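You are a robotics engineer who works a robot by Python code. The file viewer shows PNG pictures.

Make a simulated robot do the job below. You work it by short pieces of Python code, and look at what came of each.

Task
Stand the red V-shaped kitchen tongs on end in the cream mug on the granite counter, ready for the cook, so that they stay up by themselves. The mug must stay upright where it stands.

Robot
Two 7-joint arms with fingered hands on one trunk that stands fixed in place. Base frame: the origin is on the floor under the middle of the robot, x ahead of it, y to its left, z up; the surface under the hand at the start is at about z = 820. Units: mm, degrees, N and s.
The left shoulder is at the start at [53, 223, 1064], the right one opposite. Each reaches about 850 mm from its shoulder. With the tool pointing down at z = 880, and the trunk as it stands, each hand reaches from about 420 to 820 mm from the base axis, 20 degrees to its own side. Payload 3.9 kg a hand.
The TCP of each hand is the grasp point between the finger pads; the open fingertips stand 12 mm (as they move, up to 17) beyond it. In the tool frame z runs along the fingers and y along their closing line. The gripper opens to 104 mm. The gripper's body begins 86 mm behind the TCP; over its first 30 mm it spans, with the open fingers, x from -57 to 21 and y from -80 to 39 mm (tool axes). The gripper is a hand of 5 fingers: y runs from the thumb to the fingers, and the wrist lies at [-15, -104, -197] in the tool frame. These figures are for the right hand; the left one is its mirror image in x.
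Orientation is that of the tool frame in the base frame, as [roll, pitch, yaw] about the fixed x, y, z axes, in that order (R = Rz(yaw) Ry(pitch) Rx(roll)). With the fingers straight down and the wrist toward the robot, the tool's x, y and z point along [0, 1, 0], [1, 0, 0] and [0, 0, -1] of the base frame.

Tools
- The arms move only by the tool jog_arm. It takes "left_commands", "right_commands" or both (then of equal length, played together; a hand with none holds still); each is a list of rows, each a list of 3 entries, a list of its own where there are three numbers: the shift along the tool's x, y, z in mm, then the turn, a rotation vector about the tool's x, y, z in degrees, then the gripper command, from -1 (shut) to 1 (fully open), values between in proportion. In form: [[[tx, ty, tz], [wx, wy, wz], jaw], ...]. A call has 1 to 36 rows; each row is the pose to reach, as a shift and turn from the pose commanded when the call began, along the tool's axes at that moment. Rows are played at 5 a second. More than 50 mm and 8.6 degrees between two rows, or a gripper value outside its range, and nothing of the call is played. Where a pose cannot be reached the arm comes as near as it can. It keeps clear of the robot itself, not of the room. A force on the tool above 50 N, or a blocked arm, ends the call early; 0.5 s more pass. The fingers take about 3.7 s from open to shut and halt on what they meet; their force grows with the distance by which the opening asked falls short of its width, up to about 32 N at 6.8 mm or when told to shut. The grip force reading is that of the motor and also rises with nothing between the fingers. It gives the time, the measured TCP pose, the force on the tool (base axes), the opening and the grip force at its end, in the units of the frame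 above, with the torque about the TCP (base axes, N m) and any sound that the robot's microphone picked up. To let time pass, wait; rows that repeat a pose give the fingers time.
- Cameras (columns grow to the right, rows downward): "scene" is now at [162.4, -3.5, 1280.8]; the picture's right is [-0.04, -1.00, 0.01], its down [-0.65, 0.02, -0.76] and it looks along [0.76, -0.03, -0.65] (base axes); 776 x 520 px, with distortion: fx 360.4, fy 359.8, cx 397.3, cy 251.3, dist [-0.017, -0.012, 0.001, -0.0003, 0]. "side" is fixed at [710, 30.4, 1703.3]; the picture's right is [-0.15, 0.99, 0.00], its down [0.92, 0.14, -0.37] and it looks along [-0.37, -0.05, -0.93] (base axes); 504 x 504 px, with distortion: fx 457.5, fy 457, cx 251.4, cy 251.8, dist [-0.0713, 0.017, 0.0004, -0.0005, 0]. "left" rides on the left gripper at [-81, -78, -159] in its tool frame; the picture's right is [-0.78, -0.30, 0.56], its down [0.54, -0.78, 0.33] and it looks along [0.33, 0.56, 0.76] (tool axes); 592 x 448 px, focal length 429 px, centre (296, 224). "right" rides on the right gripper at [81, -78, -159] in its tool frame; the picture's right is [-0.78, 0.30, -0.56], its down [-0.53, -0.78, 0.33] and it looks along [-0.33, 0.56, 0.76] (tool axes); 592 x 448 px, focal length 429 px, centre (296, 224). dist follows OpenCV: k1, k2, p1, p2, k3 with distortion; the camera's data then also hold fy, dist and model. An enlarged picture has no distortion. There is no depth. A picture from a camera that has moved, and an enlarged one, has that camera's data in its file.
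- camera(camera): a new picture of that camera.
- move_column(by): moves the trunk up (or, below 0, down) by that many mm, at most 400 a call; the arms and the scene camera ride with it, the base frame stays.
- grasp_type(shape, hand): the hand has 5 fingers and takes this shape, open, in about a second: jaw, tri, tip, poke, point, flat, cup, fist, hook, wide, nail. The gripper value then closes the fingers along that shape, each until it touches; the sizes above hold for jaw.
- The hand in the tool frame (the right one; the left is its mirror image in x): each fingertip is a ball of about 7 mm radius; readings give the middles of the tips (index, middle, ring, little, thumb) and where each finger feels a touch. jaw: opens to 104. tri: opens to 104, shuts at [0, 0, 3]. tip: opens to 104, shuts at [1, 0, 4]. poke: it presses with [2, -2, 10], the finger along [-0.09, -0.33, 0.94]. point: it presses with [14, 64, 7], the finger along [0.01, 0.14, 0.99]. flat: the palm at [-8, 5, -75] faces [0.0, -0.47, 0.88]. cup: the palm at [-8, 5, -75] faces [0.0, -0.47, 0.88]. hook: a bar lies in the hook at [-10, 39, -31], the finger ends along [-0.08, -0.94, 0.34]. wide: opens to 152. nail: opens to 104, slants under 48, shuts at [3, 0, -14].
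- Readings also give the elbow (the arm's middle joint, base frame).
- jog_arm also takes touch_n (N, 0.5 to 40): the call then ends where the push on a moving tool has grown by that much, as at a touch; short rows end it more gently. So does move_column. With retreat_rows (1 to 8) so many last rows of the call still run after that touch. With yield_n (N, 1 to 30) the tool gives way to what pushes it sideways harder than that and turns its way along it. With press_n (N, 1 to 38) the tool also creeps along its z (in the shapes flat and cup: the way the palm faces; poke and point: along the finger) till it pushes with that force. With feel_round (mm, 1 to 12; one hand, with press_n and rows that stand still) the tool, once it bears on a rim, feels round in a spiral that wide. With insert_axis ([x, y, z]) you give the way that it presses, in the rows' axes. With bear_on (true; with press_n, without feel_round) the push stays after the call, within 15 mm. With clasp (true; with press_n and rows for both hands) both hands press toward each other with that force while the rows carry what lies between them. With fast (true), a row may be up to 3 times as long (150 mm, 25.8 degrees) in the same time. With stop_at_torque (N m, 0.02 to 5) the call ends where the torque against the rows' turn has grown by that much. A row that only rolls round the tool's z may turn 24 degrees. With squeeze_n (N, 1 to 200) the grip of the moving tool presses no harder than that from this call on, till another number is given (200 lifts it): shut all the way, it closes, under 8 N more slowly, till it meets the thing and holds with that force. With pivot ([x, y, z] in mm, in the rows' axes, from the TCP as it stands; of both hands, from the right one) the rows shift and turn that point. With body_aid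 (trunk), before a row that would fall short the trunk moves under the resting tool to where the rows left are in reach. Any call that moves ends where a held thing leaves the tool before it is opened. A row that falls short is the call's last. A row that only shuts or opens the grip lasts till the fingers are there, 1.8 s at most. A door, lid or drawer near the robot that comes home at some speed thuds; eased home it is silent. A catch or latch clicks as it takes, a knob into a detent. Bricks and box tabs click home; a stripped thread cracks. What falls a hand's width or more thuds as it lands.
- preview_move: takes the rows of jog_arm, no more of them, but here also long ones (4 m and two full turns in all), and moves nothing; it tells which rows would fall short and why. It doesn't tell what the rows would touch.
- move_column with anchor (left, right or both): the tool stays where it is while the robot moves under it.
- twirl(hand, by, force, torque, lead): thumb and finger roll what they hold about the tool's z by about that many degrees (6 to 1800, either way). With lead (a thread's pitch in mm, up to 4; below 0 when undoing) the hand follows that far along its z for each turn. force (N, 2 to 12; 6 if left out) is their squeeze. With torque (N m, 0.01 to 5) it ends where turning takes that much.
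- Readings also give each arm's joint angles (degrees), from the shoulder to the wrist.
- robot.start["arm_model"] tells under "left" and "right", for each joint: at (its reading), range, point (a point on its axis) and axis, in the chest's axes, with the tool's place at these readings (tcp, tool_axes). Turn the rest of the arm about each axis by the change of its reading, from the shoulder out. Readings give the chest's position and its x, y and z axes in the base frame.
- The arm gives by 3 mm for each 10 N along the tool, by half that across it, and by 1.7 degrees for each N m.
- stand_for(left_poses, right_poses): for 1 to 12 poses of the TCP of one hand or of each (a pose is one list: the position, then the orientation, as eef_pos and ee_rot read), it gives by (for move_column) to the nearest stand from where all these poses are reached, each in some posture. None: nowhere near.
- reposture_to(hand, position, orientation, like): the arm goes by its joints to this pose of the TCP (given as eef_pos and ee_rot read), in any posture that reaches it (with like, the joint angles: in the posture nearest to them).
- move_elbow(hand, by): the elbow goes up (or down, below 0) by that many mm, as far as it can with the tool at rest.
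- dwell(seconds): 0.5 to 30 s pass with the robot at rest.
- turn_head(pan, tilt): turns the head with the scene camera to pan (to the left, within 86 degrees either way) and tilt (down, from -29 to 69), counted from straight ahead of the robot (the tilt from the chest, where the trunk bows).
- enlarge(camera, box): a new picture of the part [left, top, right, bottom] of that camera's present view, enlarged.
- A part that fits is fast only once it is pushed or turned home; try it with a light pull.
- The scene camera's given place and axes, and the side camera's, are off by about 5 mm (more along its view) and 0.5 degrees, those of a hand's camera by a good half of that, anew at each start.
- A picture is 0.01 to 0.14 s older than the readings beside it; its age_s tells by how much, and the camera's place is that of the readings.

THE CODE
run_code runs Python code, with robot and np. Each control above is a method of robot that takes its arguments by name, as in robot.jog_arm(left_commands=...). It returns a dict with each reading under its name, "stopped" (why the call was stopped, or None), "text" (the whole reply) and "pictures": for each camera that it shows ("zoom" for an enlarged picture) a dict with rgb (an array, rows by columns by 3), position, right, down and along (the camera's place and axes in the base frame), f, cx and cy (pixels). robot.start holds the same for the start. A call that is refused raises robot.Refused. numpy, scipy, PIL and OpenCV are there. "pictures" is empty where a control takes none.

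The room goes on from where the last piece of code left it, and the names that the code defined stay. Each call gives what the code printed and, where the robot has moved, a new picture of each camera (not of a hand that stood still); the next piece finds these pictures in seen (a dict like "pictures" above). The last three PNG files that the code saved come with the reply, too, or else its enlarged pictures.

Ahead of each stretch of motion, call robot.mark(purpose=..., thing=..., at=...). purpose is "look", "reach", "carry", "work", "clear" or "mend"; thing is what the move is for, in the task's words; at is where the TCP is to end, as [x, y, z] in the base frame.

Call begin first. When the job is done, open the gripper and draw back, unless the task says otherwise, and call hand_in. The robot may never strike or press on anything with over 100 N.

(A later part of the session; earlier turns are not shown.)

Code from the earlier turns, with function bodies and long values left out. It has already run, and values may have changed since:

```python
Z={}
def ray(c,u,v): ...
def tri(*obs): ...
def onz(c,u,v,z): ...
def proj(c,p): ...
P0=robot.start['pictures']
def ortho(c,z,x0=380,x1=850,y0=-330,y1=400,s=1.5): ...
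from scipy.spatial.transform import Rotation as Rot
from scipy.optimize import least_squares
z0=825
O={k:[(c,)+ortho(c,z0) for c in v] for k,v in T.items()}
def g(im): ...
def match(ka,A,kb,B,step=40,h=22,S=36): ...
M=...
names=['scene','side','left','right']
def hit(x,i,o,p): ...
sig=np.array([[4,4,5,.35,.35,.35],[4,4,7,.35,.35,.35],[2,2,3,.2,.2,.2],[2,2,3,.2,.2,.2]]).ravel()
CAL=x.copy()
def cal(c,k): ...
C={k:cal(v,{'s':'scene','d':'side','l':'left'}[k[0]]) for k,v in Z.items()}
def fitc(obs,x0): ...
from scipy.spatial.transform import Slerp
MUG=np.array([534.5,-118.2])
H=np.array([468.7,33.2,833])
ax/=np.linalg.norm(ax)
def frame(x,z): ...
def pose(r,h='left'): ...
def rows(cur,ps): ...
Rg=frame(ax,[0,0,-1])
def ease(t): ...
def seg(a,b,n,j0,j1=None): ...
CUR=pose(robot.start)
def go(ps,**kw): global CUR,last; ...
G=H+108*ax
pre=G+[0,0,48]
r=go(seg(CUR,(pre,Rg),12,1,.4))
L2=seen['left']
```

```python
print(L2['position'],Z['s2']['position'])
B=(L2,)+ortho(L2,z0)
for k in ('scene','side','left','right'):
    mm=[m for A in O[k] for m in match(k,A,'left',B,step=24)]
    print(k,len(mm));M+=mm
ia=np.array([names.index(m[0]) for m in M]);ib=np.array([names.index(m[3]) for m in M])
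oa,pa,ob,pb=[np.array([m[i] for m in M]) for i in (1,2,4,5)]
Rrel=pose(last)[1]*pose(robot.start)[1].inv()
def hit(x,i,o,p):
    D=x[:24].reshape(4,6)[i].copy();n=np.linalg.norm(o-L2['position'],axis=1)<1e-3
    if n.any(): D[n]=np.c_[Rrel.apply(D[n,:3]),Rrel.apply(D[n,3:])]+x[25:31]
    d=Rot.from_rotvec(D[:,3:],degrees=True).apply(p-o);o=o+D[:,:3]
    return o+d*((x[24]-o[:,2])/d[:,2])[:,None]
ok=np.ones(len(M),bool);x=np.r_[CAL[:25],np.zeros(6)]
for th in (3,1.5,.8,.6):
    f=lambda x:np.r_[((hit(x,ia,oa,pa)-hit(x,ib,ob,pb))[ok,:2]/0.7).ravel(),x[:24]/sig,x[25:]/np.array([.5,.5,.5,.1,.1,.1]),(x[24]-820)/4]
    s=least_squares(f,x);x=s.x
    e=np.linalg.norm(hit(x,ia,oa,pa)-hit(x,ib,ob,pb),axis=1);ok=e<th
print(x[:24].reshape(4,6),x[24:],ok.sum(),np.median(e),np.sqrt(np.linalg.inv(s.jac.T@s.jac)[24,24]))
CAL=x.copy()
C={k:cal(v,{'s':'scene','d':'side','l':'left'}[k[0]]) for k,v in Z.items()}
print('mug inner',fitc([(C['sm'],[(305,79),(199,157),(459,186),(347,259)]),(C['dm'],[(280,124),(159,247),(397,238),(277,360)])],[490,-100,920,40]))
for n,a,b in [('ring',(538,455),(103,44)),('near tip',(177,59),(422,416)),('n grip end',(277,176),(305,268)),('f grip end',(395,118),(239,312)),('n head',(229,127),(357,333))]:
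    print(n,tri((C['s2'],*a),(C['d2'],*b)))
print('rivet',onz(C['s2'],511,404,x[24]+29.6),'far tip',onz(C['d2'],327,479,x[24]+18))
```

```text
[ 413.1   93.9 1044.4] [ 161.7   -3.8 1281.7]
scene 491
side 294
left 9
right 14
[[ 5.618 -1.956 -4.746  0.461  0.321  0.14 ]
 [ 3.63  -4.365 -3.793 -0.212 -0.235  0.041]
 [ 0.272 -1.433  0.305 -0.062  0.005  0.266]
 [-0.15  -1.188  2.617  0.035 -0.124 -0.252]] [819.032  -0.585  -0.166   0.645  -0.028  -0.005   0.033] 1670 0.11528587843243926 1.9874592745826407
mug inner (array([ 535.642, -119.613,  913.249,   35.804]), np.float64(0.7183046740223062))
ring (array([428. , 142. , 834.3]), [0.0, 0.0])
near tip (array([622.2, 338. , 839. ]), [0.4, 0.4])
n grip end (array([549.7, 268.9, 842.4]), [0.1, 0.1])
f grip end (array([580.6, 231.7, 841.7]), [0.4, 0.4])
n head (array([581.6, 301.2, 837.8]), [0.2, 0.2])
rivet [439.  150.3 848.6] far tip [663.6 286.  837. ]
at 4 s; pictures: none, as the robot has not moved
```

```python
MUG=np.array([535.6,-119.6]);H=np.array([439.0,150.3,834]);ax=np.array([203.9,161.7,0]);ax/=np.linalg.norm(ax)
Rg=frame(ax,[0,0,-1]);G=H+108*ax;G[2]=837
for sx,az in ((-1,-70),(1,-40)):
    zz=np.array([np.cos(np.radians(az)),np.sin(np.radians(az)),0]);Rf=frame([0,0,sx],zz);zf=980 if sx<0 else 955
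    ps=[(G+[0,0,35],Rg,.4),(G,Rg,.4),(G+[0,0,80],Rg,-1),(np.r_[MUG,zf+115],Rf,-1),(np.r_[MUG,zf],Rf,-1),(np.r_[MUG,zf]-80*zz,Rf,-1)]
    print(robot.preview_move(left_commands=rows(CUR,ps))['text'][:300])
pre=G+[0,0,35]
robot.mark(purpose='reach',thing='red tongs',at=G.tolist())
r=go(seg(CUR,(pre,Rg),7,.4));print(pre,Rg.as_euler('xyz',degrees=True))
```

```text
every row is in reach
left fingertips at the last pose, as now bent (base frame): [[549.0, -33.0, 987.0], [548.0, -34.0, 970.0], [548.0, -30.0, 954.0], [544.0, -16.0, 939.0], [466.0, -63.0, 981.0]]
every row is in reach
left fingertips at the last pose, as now bent (base frame): [[447.0, -105.0, 950.0], [448.0, -104.0, 967.0], [444.0, -102.0, 983.0], [433.0, -94.0, 998.0], [503.0, -37.0, 956.0]]
stopped: None
clock: 5.3
left_eef_pos: [521.4, 217.4, 872.6]
left_ee_rot: [179.9, 0.0, 38.2]
left_wrist_force: [0.0, -0.3, 0.7]
left_moment: [0.0, 0.0, -0.01]
left_finger_gap: 72.1
left_grip_force: 0.0
left_shape: jaw
left_fingertips: [[-5.9, 44.7, 4.5], [10.5, 43.3, 4.4], [27.0, 43.7, 0.0], [41.5, 45.4, -14.8], [-0.2, -43.4, 3.2]]
left_joint angles: [61.6, 49.7, -37.3, 103.5, 78.9, -79.6, -12.1]
left_elbow: [238.3, 465.4, 943.9]
left joints allow a turn about the tool's z of: [160.0, -190.0]
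trunk travel left (down, up): [-187.0, 205.0]
chest position: [15.9, -0.0, 1070.0]
chest axes: [[0.9885, 0.0, -0.151], [0.0, 1.0, -0.0001], [0.151, 0.0001, 0.9885]]
head pan, tilt: [-2.1, 32.0]
[523.621 217.407 872.   ] [180.      0.     38.416]
at 5 s; pictures: scene, left, side
```

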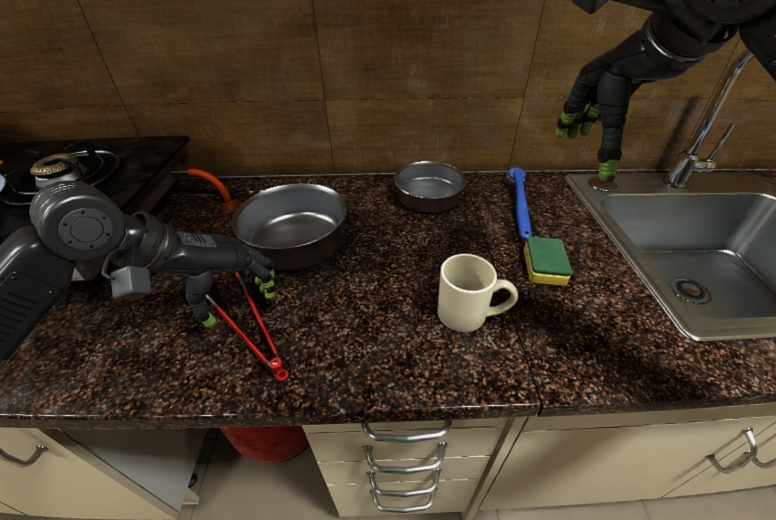

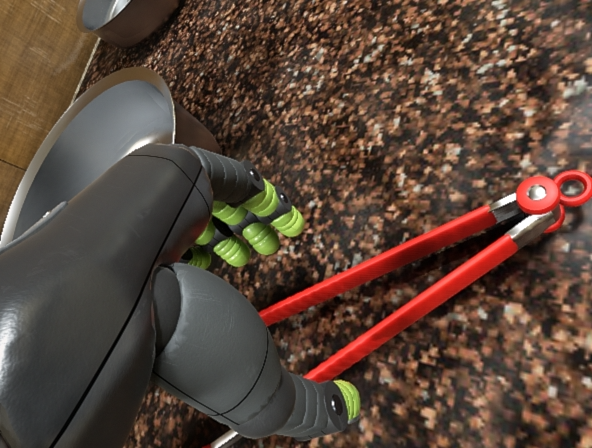

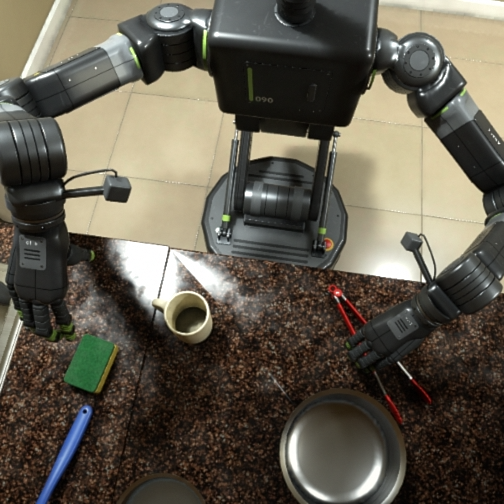

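```python
p0,R0=pose(robot.start);camoff=R0.inv().apply(P0['left']['position']-p0)
camR=R0.inv()*Rot.from_matrix(np.c_[P0['left']['right'],P0['left']['down'],P0['left']['along']])
def tcp_from(c):
    R=Rot.from_matrix(np.c_[c['right'],c['down'],c['along']])*camR.inv();return c['position']-R.apply(camoff),R
def calL(c):
    Rr=tcp_from(c)[1]*R0.inv();D=CAL[12:18];R=Rot.from_rotvec(Rr.apply(D[3:]),degrees=True);c=dict(c)
    c['position']=c['position']+Rr.apply(D[:3])
    for a in ('right','down','along'): c[a]=R.apply(c[a])
    return c
now=tcp_from(seen['left']);print(now[0])
rv=onz(calL(seen['left']),537,192,848.6);print('rivet',rv)
assert np.linalg.norm(rv[:2]-H[:2])<5
CUR=(now[0],Rg)
r=go(seg(CUR,(G,Rg),5,.4,.25),touch_n=6)
```

```text
[522.185 216.733 872.227]
rivet [436.6 151.  848.6]
stopped: None
clock: 7.4
left_eef_pos: [522.3, 218.1, 835.8]
left_ee_rot: [179.9, 0.0, 38.3]
left_wrist_force: [0.1, 0.3, 0.0]
left_moment: [0.0, -0.01, 0.01]
left_finger_gap: 65.1
left_grip_force: 0.0
left_shape: jaw
left_fingertips: [[-6.3, 39.8, 4.4], [10.9, 39.9, 4.0], [27.6, 41.2, 0.2], [42.1, 41.5, -12.5], [0.2, -41.2, 3.4]]
left_joint angles: [57.4, 49.8, -38.1, 102.8, 76.8, -75.6, -14.2]
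left_elbow: [228.3, 462.8, 929.8]
left joints allow a turn about the tool's z of: [160.0, -170.0]
trunk travel left (down, up): [-187.0, 205.0]
chest position: [15.9, -0.0, 1070.0]
chest axes: [[0.9885, 0.0, -0.1509], [0.0, 1.0, -0.0001], [0.1509, 0.0001, 0.9885]]
head pan, tilt: [-2.1, 32.0]
at 7 s; pictures: scene, left, side
```

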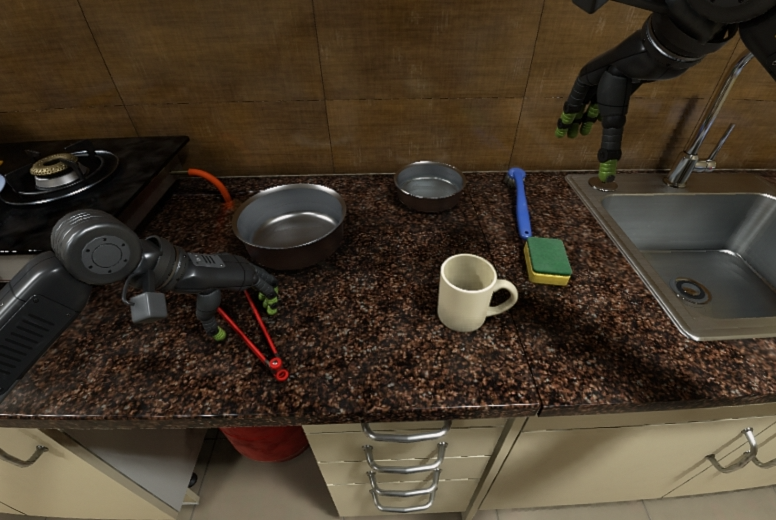

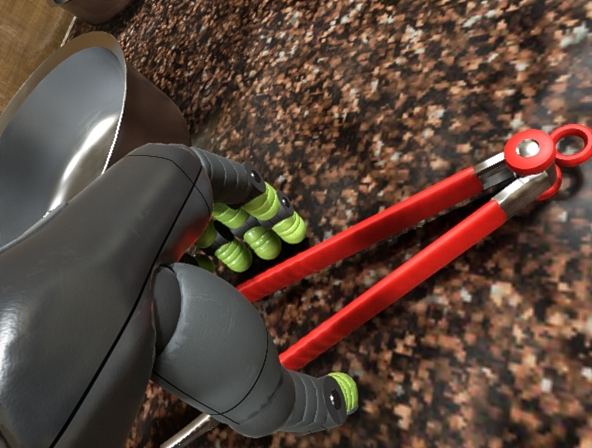

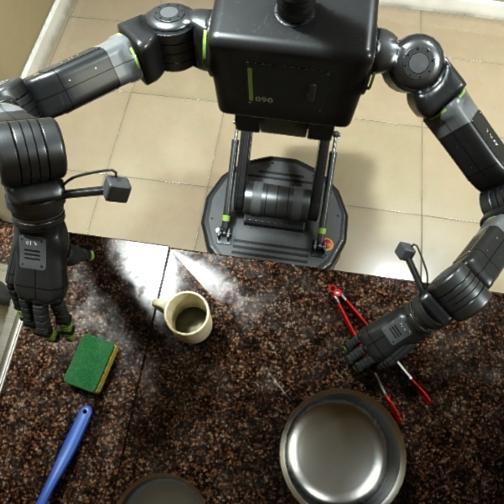

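```python
r=go([(CUR[0],CUR[1],-1)]*3,squeeze_n=18)
```

```text
stopped: None
clock: 10.7
left_eef_pos: [523.2, 217.4, 837.3]
left_ee_rot: [179.9, 0.0, 38.3]
left_wrist_force: [1.0, -0.1, -1.1]
left_mean force: [0.1, -0.08, 0.12]
left_moment: [-0.04, 0.01, 0.02]
left_finger_gap: 13.2
left_grip_force: 12.3
left_shape: jaw
left_fingertips: [[-5.2, 10.1, 3.1], [11.1, 11.0, 2.6], [27.3, 19.4, 0.0], [42.2, 12.5, -12.2], [0.0, -12.7, 2.4]]
left_touch: [[-5.4, 5.2, 3.4], [10.6, 5.3, 3.0], -, -, [-1.0, -7.4, 2.2]]
left_joint angles: [57.4, 49.8, -38.1, 102.9, 76.7, -75.6, -14.0]
left_elbow: [230.4, 461.8, 931.9]
left joints allow a turn about the tool's z of: [160.0, -170.0]
trunk travel left (down, up): [-187.0, 205.0]
chest position: [16.0, 0.1, 1070.0]
chest axes: [[0.9885, 0.0, -0.1511], [0.0, 1.0, -0.0002], [0.1511, 0.0002, 0.9885]]
head pan, tilt: [-2.1, 32.0]
at 11 s; pictures: scene, left, side
```

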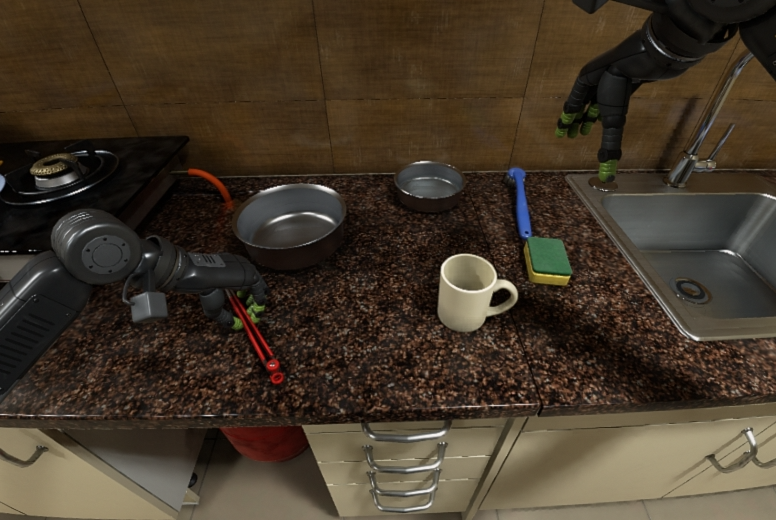

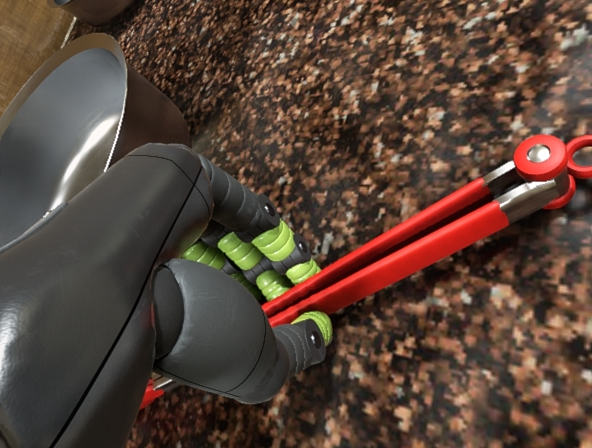

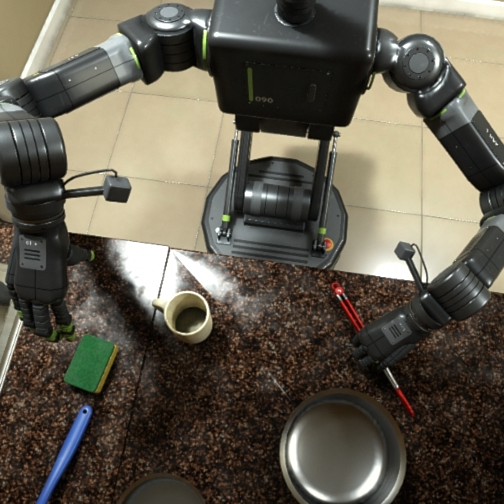

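```python
Lg=seen['left']
robot.mark(purpose='carry',thing='red tongs',at=[float(MUG[0]),float(MUG[1]),978.0])
r=go(seg(CUR,(G+[0,0,75],Rg),7,-1),squeeze_n=24)
```

```text
stopped: None
clock: 12.6
left_eef_pos: [522.3, 217.0, 913.1]
left_ee_rot: [179.9, 0.0, 38.3]
left_wrist_force: [-0.6, -0.1, -1.4]
left_moment: [-0.01, 0.0, 0.02]
left_finger_gap: 6.5
left_grip_force: 24.0
left_shape: jaw
left_fingertips: [[-11.7, 6.9, 4.9], [10.4, 10.1, 4.6], [26.9, 13.7, -0.8], [41.7, 9.4, -12.1], [-1.3, -13.7, 1.8]]
left_touch: [[-10.6, 2.9, 3.9], [10.9, 5.3, 4.2], [26.3, 7.5, -0.7], -, [-2.4, -8.2, 3.1]]
left_joint angles: [66.9, 48.6, -36.2, 102.7, 80.8, -84.7, -10.3]
left_elbow: [252.9, 460.1, 962.3]
left joints allow a turn about the tool's z of: [150.0, -180.0]
trunk travel left (down, up): [-187.0, 205.0]
chest position: [16.1, 0.1, 1070.0]
chest axes: [[0.9885, 0.0, -0.1511], [0.0, 1.0, -0.0002], [0.1511, 0.0002, 0.9885]]
head pan, tilt: [-2.1, 32.0]
at 13 s; pictures: scene, left, side
```

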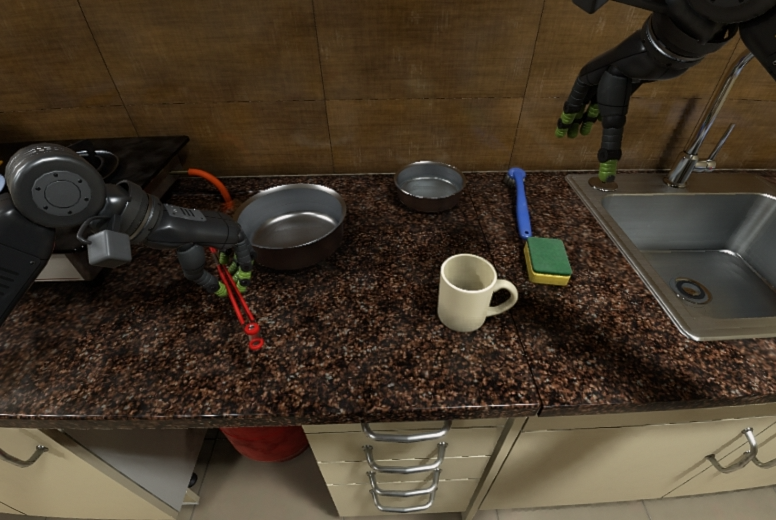

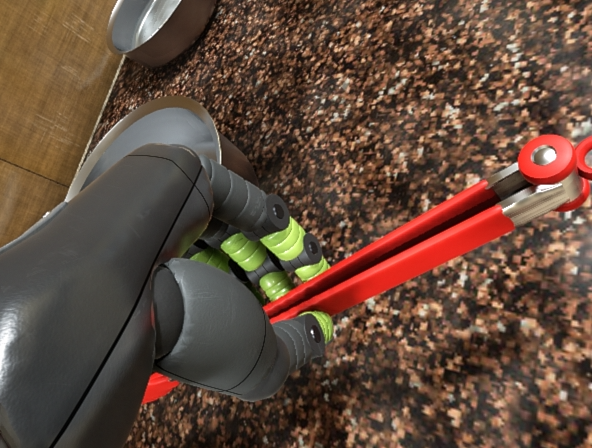

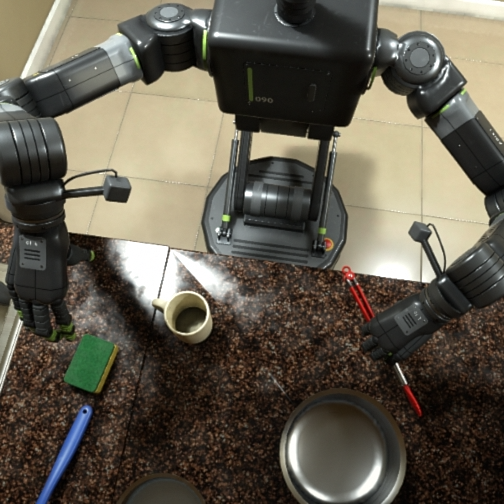

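```python
L3=seen['left']
Z['s3']=robot.enlarge(camera='scene',box=[140,230,320,360])['pictures']['zoom']
Z['d3']=robot.enlarge(camera='side',box=[300,260,465,425])['pictures']['zoom']
Z['l3']=robot.enlarge(camera='left',box=[220,220,400,370])['pictures']['zoom']
for k in ('s3','d3'): C[k]=cal(Z[k],{'s':'scene','d':'side'}[k[0]])
```

```text
at 13 s; pictures: 044_zoom.png, 045_zoom.png, 046_zoom.png
```

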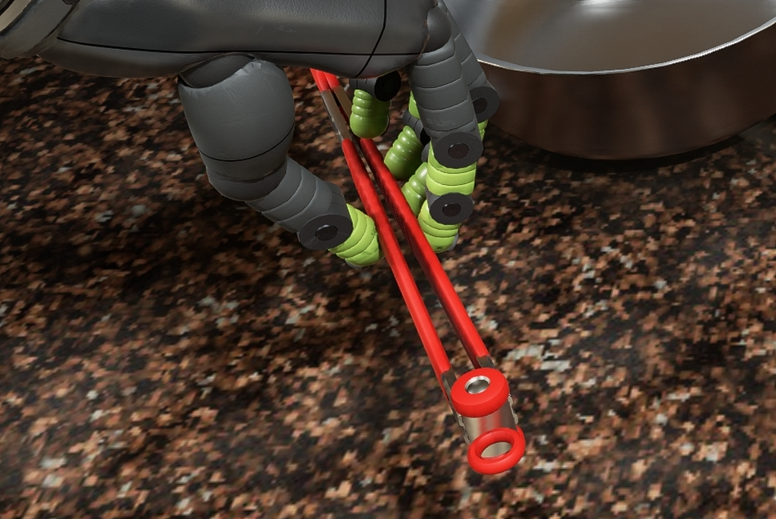

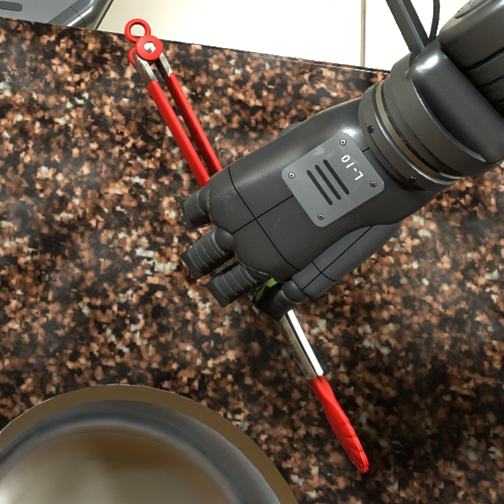

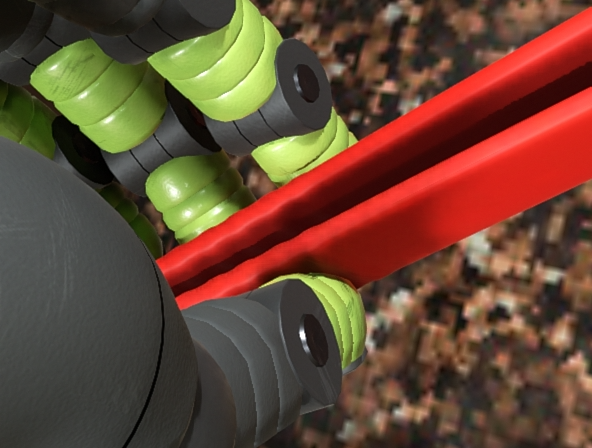

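```python
pc,Rc=tcp_from(L3)
tl=lambda p:Rc.inv().apply(np.array(p)-pc)
rv=tri((C['s3'],478,385),(C['d3'],149,47),(calL(L3),544,155));rg=tri((C['s3'],497,450),(C['d3'],137,30))
hd=tri((C['s3'],331,88),(C['d3'],319,376))
print(rv,tl(rv[0]));print(rg,tl(rg[0]));print(hd,tl(hd[0]))
o,d=ray(C['d3'],365,472)
ts=np.arange(700,950,.5);Pt=o+ts[:,None]*d
for p in Pt[::10]:
    if 880<p[2]<925: print(p,np.linalg.norm(p-rg[0]).round(1),tl(p))
def bez(pts,t):
    pts=[np.array(p,float) for p in pts]
    while len(pts)>1: pts=[a+(b-a)*t for a,b in zip(pts,pts[1:])]
    return pts[0]
```

```text
(array([431.6, 157.5, 933.9]), [0.8, 0.2, 1.0]) [-109.497  -10.594  -22.457]
(array([417.8, 151.3, 922.1]), [0.3, 0.3]) [-124.163  -14.316  -10.659]
(array([603.7, 269.8, 905.3]), [0.7, 0.7]) [95.216  7.537  6.03 ]
[652.254 291.401 920.765] 273.1 [146.711  20.68   -9.425]
[651.882 293.009 916.046] 273.7 [147.418  19.164  -4.713]
[651.51  294.617 911.326] 274.4 [148.126  17.649  -0.001]
[651.138 296.226 906.606] 275.1 [148.833  16.134   4.711]
[650.766 297.834 901.887] 276.0 [149.54   14.619   9.423]
[650.394 299.442 897.167] 276.9 [150.248  13.104  14.135]
[650.022 301.051 892.447] 277.9 [150.955  11.588  18.848]
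[649.65  302.659 887.728] 279.0 [151.663  10.073  23.56 ]
[649.278 304.267 883.008] 280.2 [152.37    8.558  28.272]
at 13 s; pictures: none, as the robot has not moved
```

```python
ringT=np.array([-124.2,-14.3,-10.7]);tipT=np.array([150.2,13.3,13.5])
def upright(ringT,tipT,az):
    Ft=frame(tipT-ringT,[0,0,1]);zz=[np.cos(np.radians(az)),np.sin(np.radians(az)),0]
    return frame([0,0,-1],zz)*Ft.inv()
Rf=upright(ringT,tipT,-75)
pf=np.r_[MUG,935]-Rf.apply(tipT)
n=22;sl=Slerp([0,1],Rot.concatenate([CUR[1],Rf]))
ps=[]
for t in np.arange(1,n+1)/n:
    e=ease(t)
    ps.append((bez([CUR[0],CUR[0]+[0,-40,95],pf+[0,120,8],pf],e),sl(e),-1))
prev=CUR
for p,R,_ in ps:
    tip=p+R.apply(tipT);ring=p+R.apply(ringT)
    print(p.round(),tip.round(),'pot',round(np.linalg.norm(tip[:2]-[729,175])-105),'mug',round(np.linalg.norm(tip[:2]-MUG)),'rcam',round(np.linalg.norm(ring-[485,-162,1254])),'step',round(np.linalg.norm(p-prev[0])),round(np.degrees((prev[1].inv()*R).magnitude()),1),'wrist',(p+R.apply([15,-104,-197])).round());prev=(p,R)
print(robot.preview_move(left_commands=rows(CUR,ps+[(pf-[0,0,112],Rf,-1),(pf-[0,0,100]-Rf.apply([0,0,110]),Rf,0)]))['text'])
```

```text
[524. 217. 914.] [649. 300. 899.] pot 44 mug 435 rcam 458 step 2 0.6 wrist [ 471.  309. 1110.]
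[524. 214. 919.] [647. 300. 901.] pot 44 mug 434 rcam 450 step 5 1.8 wrist [ 471.  311. 1113.]
[524. 210. 926.] [645. 298. 903.] pot 44 mug 432 rcam 437 step 9 2.9 wrist [ 471.  313. 1118.]
[524. 204. 937.] [641. 295. 906.] pot 44 mug 428 rcam 419 step 12 3.9 wrist [ 472.  315. 1123.]
[524. 195. 949.] [636. 289. 909.] pot 42 mug 421 rcam 396 step 15 4.7 wrist [ 471.  315. 1129.]
[525. 183. 963.] [631. 279. 913.] pot 38 mug 410 rcam 370 step 18 5.5 wrist [ 471.  314. 1135.]
[526. 168. 978.] [624. 265. 917.] pot 33 mug 395 rcam 341 step 21 6.1 wrist [ 469.  309. 1141.]
[527. 150. 993.] [617. 247. 920.] pot 28 mug 375 rcam 310 step 24 6.5 wrist [ 466.  302. 1145.]
[ 528.  128. 1009.] [609. 224. 923.] pot 25 mug 351 rcam 277 step 26 6.9 wrist [ 463.  290. 1148.]
[ 529.  105. 1024.] [600. 196. 926.] pot 25 mug 322 rcam 245 step 28 7.2 wrist [ 458.  275. 1150.]
[ 530.   79. 1038.] [592. 165. 929.] pot 33 mug 290 rcam 213 step 29 7.3 wrist [ 452.  256. 1149.]
[ 532.   53. 1050.] [583. 131. 931.] pot 47 mug 255 rcam 184 step 29 7.3 wrist [ 445.  234. 1147.]
[ 533.   26. 1061.] [575.  95. 933.] pot 69 mug 218 rcam 157 step 29 7.2 wrist [ 437.  210. 1144.]
[ 534.   -1. 1070.] [567.  59. 935.] pot 95 mug 181 rcam 135 step 28 6.9 wrist [ 429.  184. 1139.]
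[ 535.  -26. 1077.] [560.  23. 936.] pot 123 mug 145 rcam 116 step 26 6.5 wrist [ 421.  158. 1133.]
[ 536.  -49. 1082.] [553. -11. 936.] pot 151 mug 110 rcam 102 step 24 6.1 wrist [ 413.  132. 1126.]
[ 537.  -69. 1085.] [548. -41. 936.] pot 177 mug 79 rcam 92 step 21 5.5 wrist [ 405.  108. 1120.]
[ 537.  -86. 1086.] [544. -68. 936.] pot 201 mug 52 rcam 85 step 17 4.7 wrist [ 399.   87. 1113.]
[ 537. -100. 1087.] [540. -90. 936.] pot 220 mug 30 rcam 82 step 14 3.9 wrist [ 393.   69. 1108.]
[ 537. -110. 1087.] [ 538. -106.  935.] pot 235 mug 14 rcam 79 step 10 2.9 wrist [ 389.   55. 1103.]
[ 537. -117. 1087.] [ 536. -116.  935.] pot 244 mug 4 rcam 79 step 6 1.8 wrist [ 386.   47. 1100.]
[ 537. -119. 1086.] [ 536. -120.  935.] pot 247 mug 0 rcam 78 step 2 0.6 wrist [ 385.   44. 1099.]
every row is in reach
left fingertips at the last pose, as now bent (base frame): [[517.0, -15.0, 1007.0], [518.0, -13.0, 985.0], [517.0, -7.0, 968.0], [509.0, 4.0, 955.0], [496.0, -18.0, 999.0]]
at 13 s; pictures: scene, side
```

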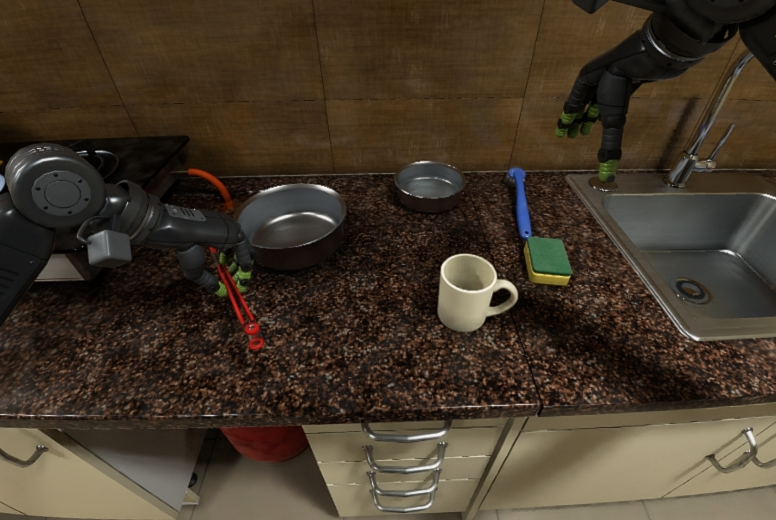

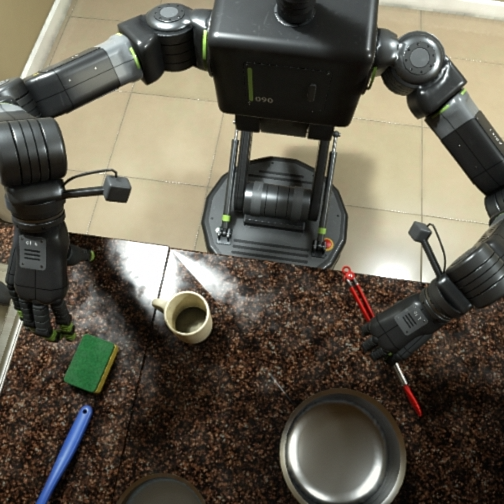

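```python
r=go(ps);print(pf,Rf.as_euler('xyz',degrees=True))
Z['s4']=robot.enlarge(camera='scene',box=[390,200,570,340])['pictures']['zoom']
Z['s4b']=robot.enlarge(camera='scene',box=[370,10,650,290])['pictures']['zoom']
Z['d4']=robot.enlarge(camera='side',box=[100,215,240,355])['pictures']['zoom']
```

```text
stopped: None
clock: 18.1
left_eef_pos: [536.7, -119.1, 1087.1]
left_ee_rot: [-131.5, 82.2, 153.5]
left_wrist_force: [0.8, 0.3, -1.7]
left_moment: [-0.01, -0.02, -0.02]
left_finger_gap: 6.5
left_grip_force: 24.3
left_shape: jaw
left_fingertips: [[-1.1, 9.7, 3.3], [11.2, 9.2, 3.7], [27.0, 10.0, -1.6], [41.6, 4.6, -11.5], [0.5, -12.5, 1.7]]
left_touch: [[-1.1, 5.6, 2.9], [10.0, 4.9, 3.4], -, -, [1.4, -7.4, 2.4]]
left_joint angles: [65.5, 9.9, -46.0, 114.5, 17.7, -65.0, 125.4]
left_elbow: [332.4, 265.2, 900.4]
left joints allow a turn about the tool's z of: [360.0, -100.0]
trunk travel left (down, up): [-187.0, 205.0]
chest position: [14.9, -0.5, 1070.1]
chest axes: [[0.9885, 0.0002, -0.1512], [0.0, 1.0, 0.0013], [0.1512, -0.0012, 0.9885]]
head pan, tilt: [-2.1, 32.0]
[ 537.268 -118.875 1086.38 ] [-131.245   82.381  154.007]
at 18 s; pictures: scene, left, side, 050_zoom.png, 051_zoom.png, 052_zoom.png
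```

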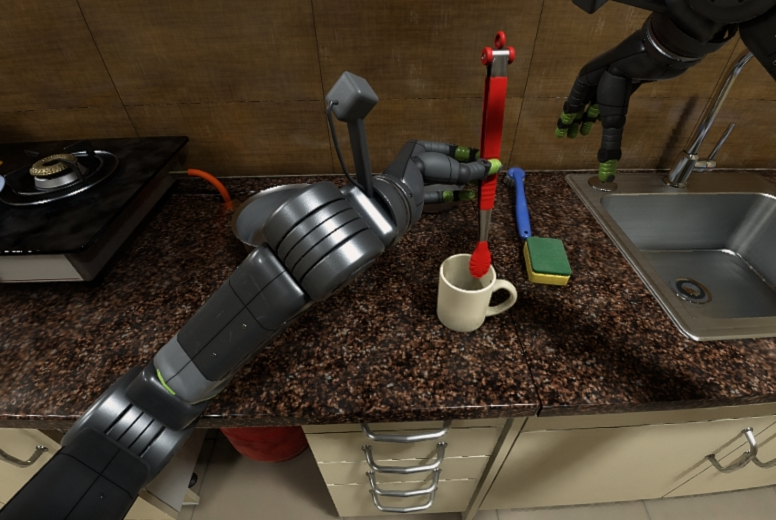

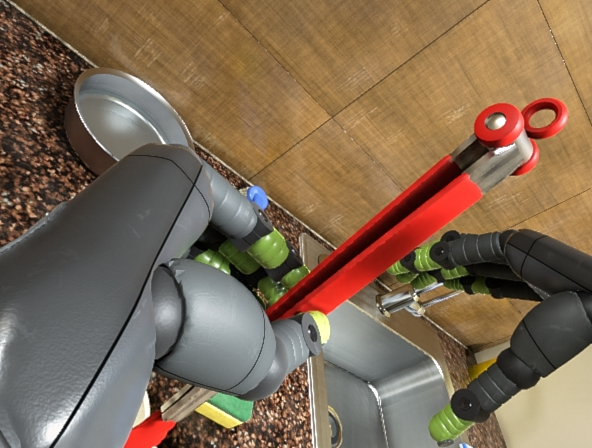

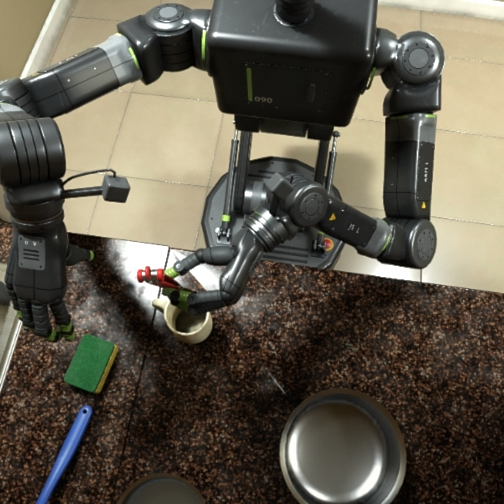

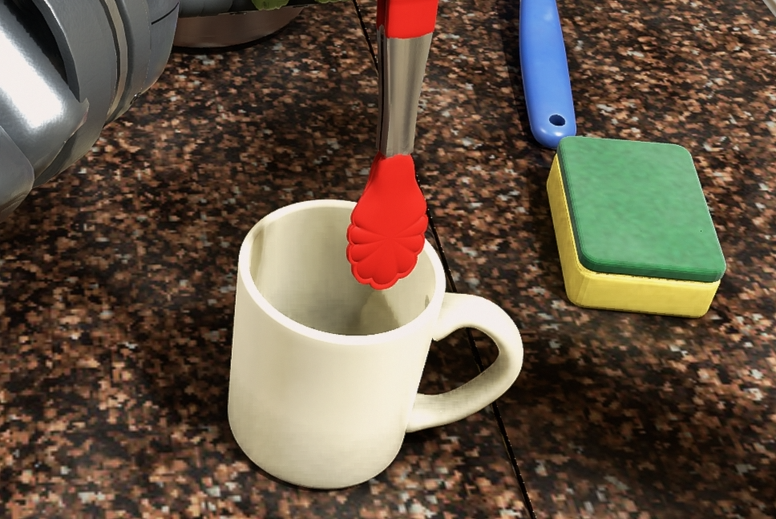

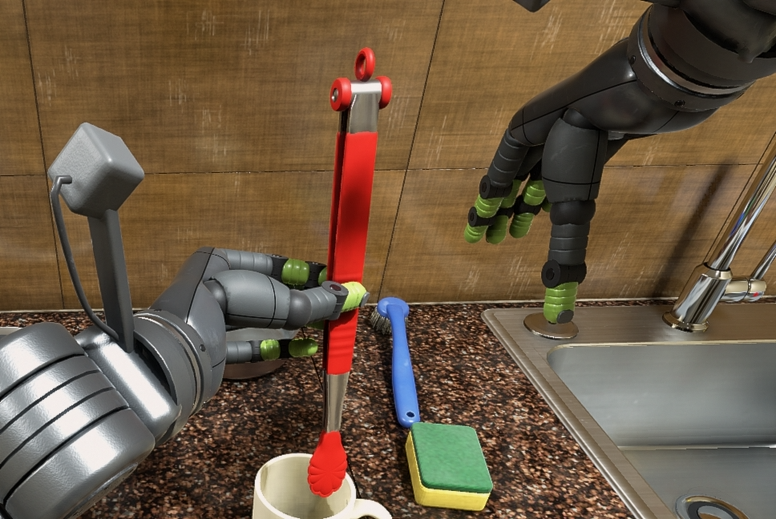

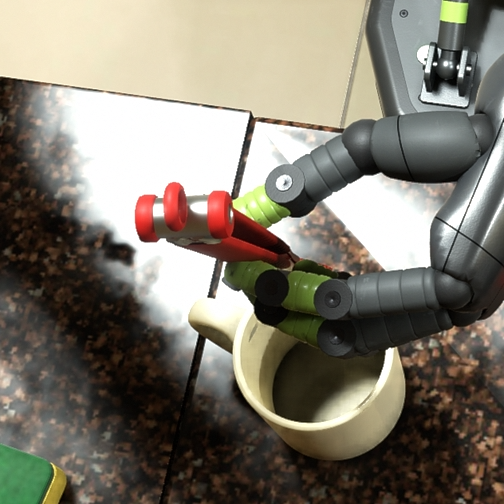

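```python
L4=seen['left']
for k in ('s4','s4b','d4'): C[k]=cal(Z[k],{'s':'scene','d':'side'}[k[0]])
pc,Rc=tcp_from(L4);print(pc)
rg=tri((C['s4b'],365,64),(C['d4'],176,205),(calL(L4),544,118));print('ring',rg,tl(rg[0]))
rv=tri((C['s4b'],335,95),(C['d4'],229,214),(calL(L4),496,122));print('rivet',rv,tl(rv[0]))
hd=tri((C['s4'],396,154),(calL(L4),164,420));print('head',hd,tl(hd[0]))
o,d=ray(C['s4'],378,289)
for t in np.arange(490,540,4):
    p=o+t*d;u=(p-rg[0])/np.linalg.norm(p-rg[0]);print(p,np.linalg.norm(p-rg[0]).round(1),tl(p),tl(rg[0]+u*124))
print('mug inner',fitc([(C['s4'],[(330,207),(250,265),(437,281),(355,335)]),(C['d4'],[(243,360),(313,420),(385,355)])],[530,-120,913,36]))
Z['l4']=robot.enlarge(camera='left',box=[100,330,260,448])['pictures']['zoom']
```

```text
[ 535.925 -118.942 1085.18 ]
ring (array([ 560.5, -119.7, 1204.5]), [0.4, 1.3, 0.9]) [-121.237   11.442   -3.539]
rivet (array([ 556.7, -105.5, 1190.7]), [0.1, 1.1, 1.2]) [-106.261   12.966  -16.952]
head (array([ 510.5, -123.2,  990.4]), [1.3, 1.3]) [ 96.72  -16.044   5.96 ]
[ 500.521 -123.785  936.816] 274.4 [150.984 -20.416   8.713] [ 1.8   -2.957  1.999]
[ 503.239 -124.739  934.04 ] 276.5 [153.352 -17.788  10.58 ] [ 1.906 -1.667  2.793]
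[ 505.956 -125.693  931.264] 278.7 [155.721 -15.161  12.446] [ 1.992 -0.394  3.574]
[ 508.674 -126.646  928.488] 280.9 [158.089 -12.533  14.313] [2.059 0.859 4.341]
[ 511.392 -127.6    925.712] 283.2 [160.458  -9.905  16.18 ] [2.108 2.095 5.096]
[ 514.109 -128.554  922.936] 285.5 [162.827  -7.278  18.047] [2.141 3.312 5.837]
[ 516.827 -129.508  920.161] 287.8 [165.195  -4.65   19.914] [2.156 4.51  6.564]
[ 519.544 -130.461  917.385] 290.2 [167.564  -2.022  21.781] [2.156 5.689 7.279]
[ 522.262 -131.415  914.609] 292.6 [169.932   0.605  23.647] [2.141 6.85  7.981]
[ 524.98  -132.369  911.833] 295.1 [172.301   3.233  25.514] [2.112 7.993 8.67 ]
[ 527.697 -133.322  909.057] 297.6 [174.67    5.861  27.381] [2.07  9.116 9.346]
[ 530.415 -134.276  906.282] 300.1 [177.038   8.488  29.248] [ 2.015 10.222 10.009]
[ 533.132 -135.23   903.506] 302.6 [179.407  11.116  31.115] [ 1.947 11.309 10.66 ]
mug inner (array([ 534.622, -119.48 ,  914.326,   35.705]), np.float64(1.003287479381676))
at 18 s; pictures: 054_zoom.png
```

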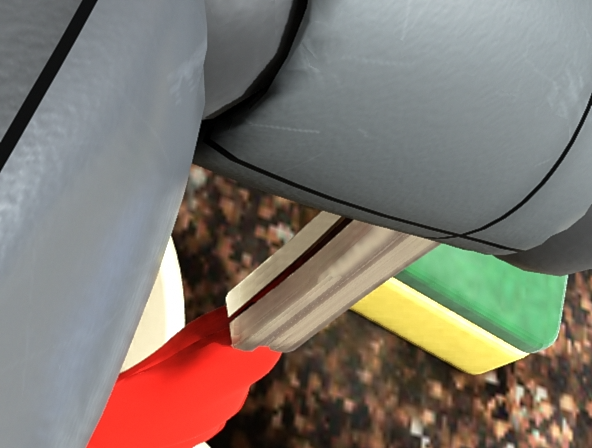

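```python
print('counter edge',onz(cal(P0['scene'],'scene'),300,420,819),onz(cal(P0['side'],'side'),400,276,819))
ringT=np.array([-121.2,11.4,-3.5]);tipT=np.array([153.4,-17.8,10.6]);MUG=np.array([535.2,-119.5])
Rf=upright(ringT,tipT,-75)
tip0=CUR[0]+CUR[1].apply(tipT);n=12;sl=Slerp([0,1],Rot.concatenate([CUR[1],Rf]))
ps=[]
for t in np.arange(1,n+1)/n:
    e=ease(t);R=sl(ease(min(1,t*1.4)))
    tip=bez([tip0,np.r_[MUG,938],np.r_[MUG,930],np.r_[MUG,872]],e);ps.append((tip-R.apply(tipT),R,-1));print(tip.round())
pv=robot.preview_move(left_commands=rows(CUR,ps+[(ps[-1][0]-[0,0,50],Rf,-1)]))['text'];print(pv)
assert 'every row' in pv
r=go(ps,touch_n=4)
Z['s5']=robot.enlarge(camera='scene',box=[340,70,640,340])['pictures']['zoom']
Z['d5']=robot.enlarge(camera='side',box=[110,225,240,355])['pictures']['zoom']
```

```text
counter edge [373.1 111.1 819. ] [376.2 278.8 819. ]
[ 506. -125.  935.]
[ 511. -124.  936.]
[ 517. -123.  936.]
[ 523. -122.  935.]
[ 528. -121.  932.]
[ 531. -120.  926.]
[ 534. -120.  918.]
[ 535. -120.  908.]
[ 535. -120.  896.]
[ 535. -120.  884.]
[ 535. -120.  875.]
[ 535. -120.  872.]
every row is in reach
left fingertips at the last pose, as now bent (base frame): [[546.0, -118.0, 979.0], [546.0, -116.0, 967.0], [547.0, -111.0, 952.0], [541.0, -100.0, 937.0], [525.0, -121.0, 975.0]]
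stopped: None
clock: 22.1
left_eef_pos: [534.8, -116.4, 1027.5]
left_ee_rot: [115.8, 83.3, 40.8]
left_wrist_force: [-0.5, 0.0, -2.0]
left_moment: [0.01, 0.04, -0.03]
left_finger_gap: 5.9
left_grip_force: 24.2
left_shape: jaw
left_fingertips: [[-12.9, 5.7, 3.3], [9.3, 8.2, 3.0], [28.1, 9.8, -0.1], [41.6, 4.6, -11.5], [-0.1, -14.6, 2.7]]
left_touch: [[-11.7, 1.7, 2.4], [11.4, 3.0, 2.7], [28.6, 3.4, -1.6], -, [-0.6, -9.7, 3.5]]
left_joint angles: [55.1, 14.7, -51.3, 114.4, 1.9, -46.7, 124.5]
left_elbow: [294.6, 291.3, 854.2]
left joints allow a turn about the tool's z of: [330.0, -120.0]
trunk travel left (down, up): [-187.0, 205.0]
chest position: [15.1, -1.0, 1069.1]
chest axes: [[0.9884, 0.0002, -0.1521], [0.0, 1.0, 0.0011], [0.1521, -0.0011, 0.9884]]
head pan, tilt: [-2.1, 32.0]
at 22 s; pictures: scene, left, side, 057_zoom.png, 058_zoom.png
```

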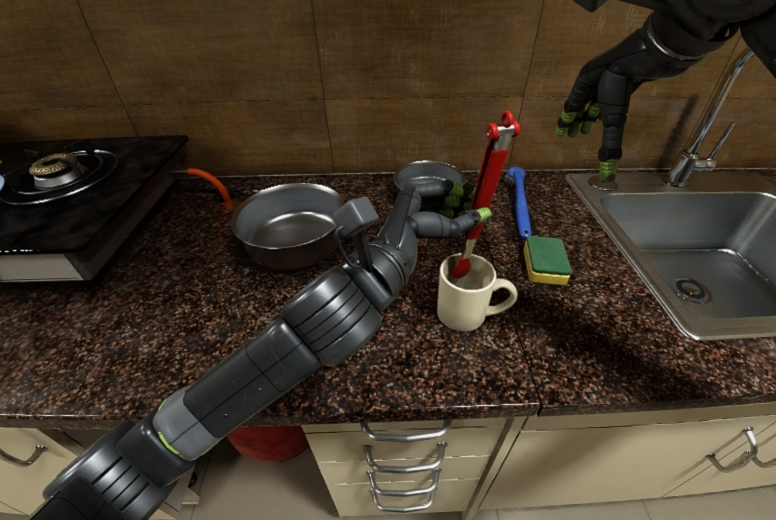

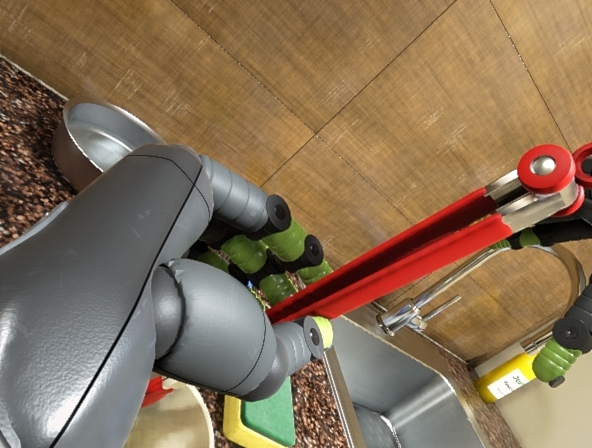

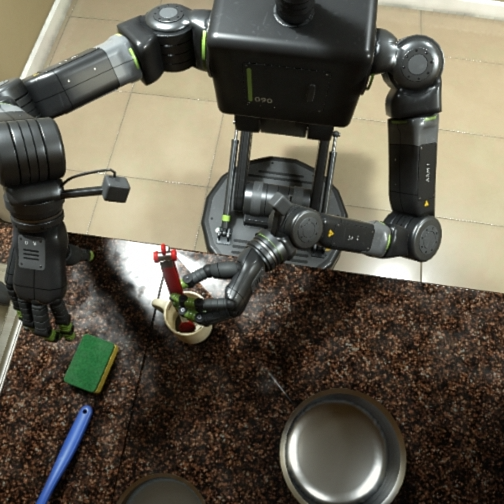

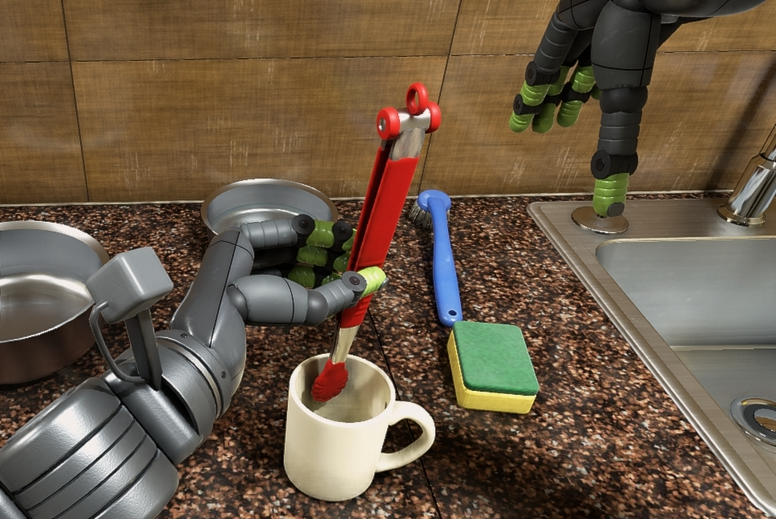

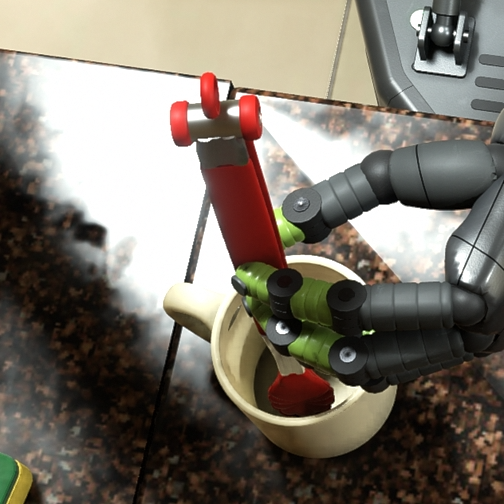

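```python
L5=seen['left']
for k in ('s5','d5'): C[k]=cal(Z[k],{'s':'scene','d':'side'}[k[0]])
pc,Rc=tcp_from(L5);print(pc,CUR[0])
rg=tri((C['s5'],417,99),(C['d5'],209,93));print('ring',rg,tl(rg[0]))
rv=tri((C['s5'],384,124),(C['d5'],260,117),(calL(L5),543,165));print('rivet',rv,tl(rv[0]))
tp=tri((C['s5'],321,401),(C['d5'],305,416));print('tip',tp,tl(tp[0]),np.linalg.norm(tp[0]-rg[0]))
print('mug inner',fitc([(C['s5'],[(296,383),(389,396),(345,422)]),(C['d5'],[(221,340),(297,417),(300,265),(250,400)])],[530,-120,913,36]))
z=robot.enlarge(camera='scene',box=[415,240,545,340])['pictures']['zoom']
z2=robot.enlarge(camera='side',box=[140,272,225,357])['pictures']['zoom']
```

```text
[ 536.664 -114.686 1025.742] [ 535.927 -116.498 1026.762]
ring (array([ 508.6, -123.9, 1144.8]), [0.3, 0.3]) [-121.442  -16.658   -4.652]
rivet (array([ 509.8, -108.5, 1132.3]), [1.4, 1.0, 0.9]) [-107.732  -12.853  -18.524]
tip (array([ 563.2, -114.5,  872.4]), [1.7, 1.7]) [154.653   9.207  14.693] 277.9771213607335
mug inner (array([ 536.158, -119.904,  913.023,   35.07 ]), np.float64(0.8838717465418284))
at 22 s; pictures: 060_zoom.png, 061_zoom.png
```

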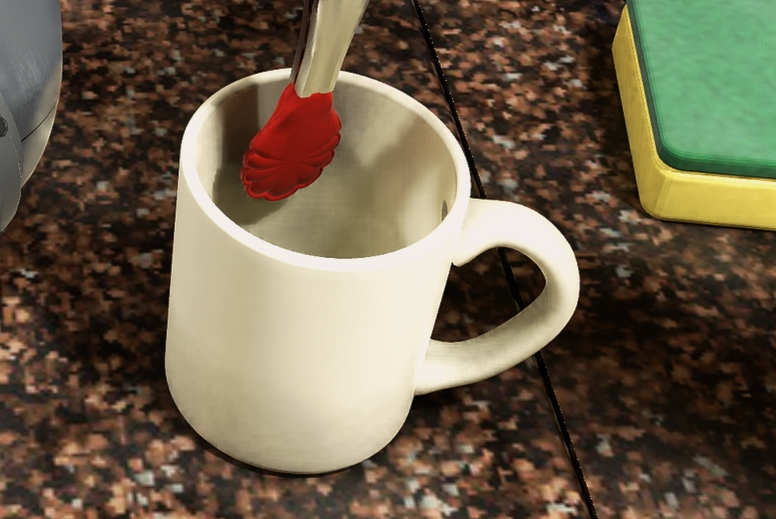

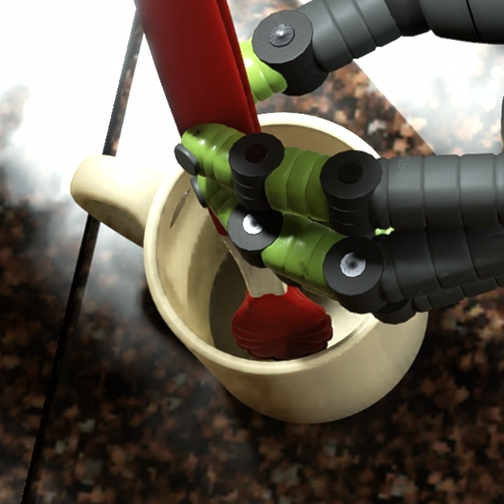

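```python
for zb in (821,826,831,836):
    q=np.array([onz(C['dm'],u,v,zb)[:2] for u,v in [(322,204),(210,310),(395,240),(240,236),(214,343),(370,217),(280,211)]])
    s=least_squares(lambda x:np.linalg.norm(q-x[:2],axis=1)-x[2],[535,-120,35]);print(zb,s.x)
tipNow=np.array([154.6,9.2,14.7])
ringT=np.array([-121.3,-2.6,-4.1]);tipT=np.array([154,-4.3,12.6]);MUG=np.array([535.4,-119.7])
Rf=upright(ringT,tipT,-75)
p1=np.r_[MUG,836]-Rf.apply(tipT)
ps=seg(CUR,(p1,Rf),7,-1)+[(p1-[0,0,1.5*i],Rf,-1) for i in range(1,12)]
for p,R,_ in ps[:8]: print(p.round(1),(p+R.apply(tipNow)).round(1))
r=go(ps,touch_n=3)
z=robot.enlarge(camera='scene',box=[340,100,640,345])['pictures']['zoom']
z2=robot.enlarge(camera='side',box=[110,225,240,355])['pictures']['zoom']
```

```text
821 [ 534.575 -120.284   34.368]
826 [ 535.589 -119.461   34.157]
831 [ 536.615 -118.609   33.986]
836 [ 537.591 -117.801   33.749]
[ 536.  -116.5 1024.8] [ 561.6 -116.6  871.3]
[ 536.3 -116.3 1019.6] [ 559.7 -116.9  865.8]
[ 536.7 -116.2 1012.5] [ 557.1 -117.2  858.3]
[ 537.1 -116.  1004.8] [ 554.3 -117.5  850.2]
[ 537.4 -115.9  997.7] [ 551.6 -117.9  842.8]
[ 537.7 -115.7  992.5] [ 549.7 -118.1  837.4]
[ 537.8 -115.7  990.5] [ 549.  -118.2  835.4]
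[ 537.8 -115.7  989. ] [ 549.  -118.2  833.9]
stopped: stopped in row 16 (left hand): the force on the tool changed by as much as was asked; the commanded pose now lies on the row's line, as far along as the tool got
clock: 26.1
left_eef_pos: [538.3, -115.0, 981.6]
left_ee_rot: [173.3, 86.5, 98.1]
left_wrist_force: [0.3, 0.5, -1.1]
left_moment: [-0.02, -0.01, 0.03]
left_finger_gap: 4.8
left_grip_force: 23.8
left_shape: jaw
left_fingertips: [[-3.8, 8.4, 4.1], [10.5, 8.1, 2.8], [27.2, 6.1, -2.0], [41.6, 4.6, -11.5], [-2.1, -12.1, 2.4]]
left_touch: [[-4.7, 5.3, 4.6], [10.1, 2.3, 3.7], [26.2, -0.2, -1.2], -, [-0.3, -8.1, 2.6]]
left_joint angles: [50.5, 15.1, -51.6, 112.9, 1.7, -45.0, 126.4]
left_elbow: [276.7, 291.5, 832.4]
left joints allow a turn about the tool's z of: [330.0, -120.0]
trunk travel left (down, up): [-187.0, 205.0]
chest position: [15.2, -1.1, 1069.2]
chest axes: [[0.9884, 0.0002, -0.152], [0.0, 1.0, 0.0012], [0.152, -0.0012, 0.9884]]
head pan, tilt: [-2.1, 32.0]
stopped in row 16 (left hand): the force on the tool changed by as much as was asked; the commanded pose now lies on the row's line, as far along as the tool got
at 26 s; pictures: scene, left, side, 063_zoom.png, 064_zoom.png
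```

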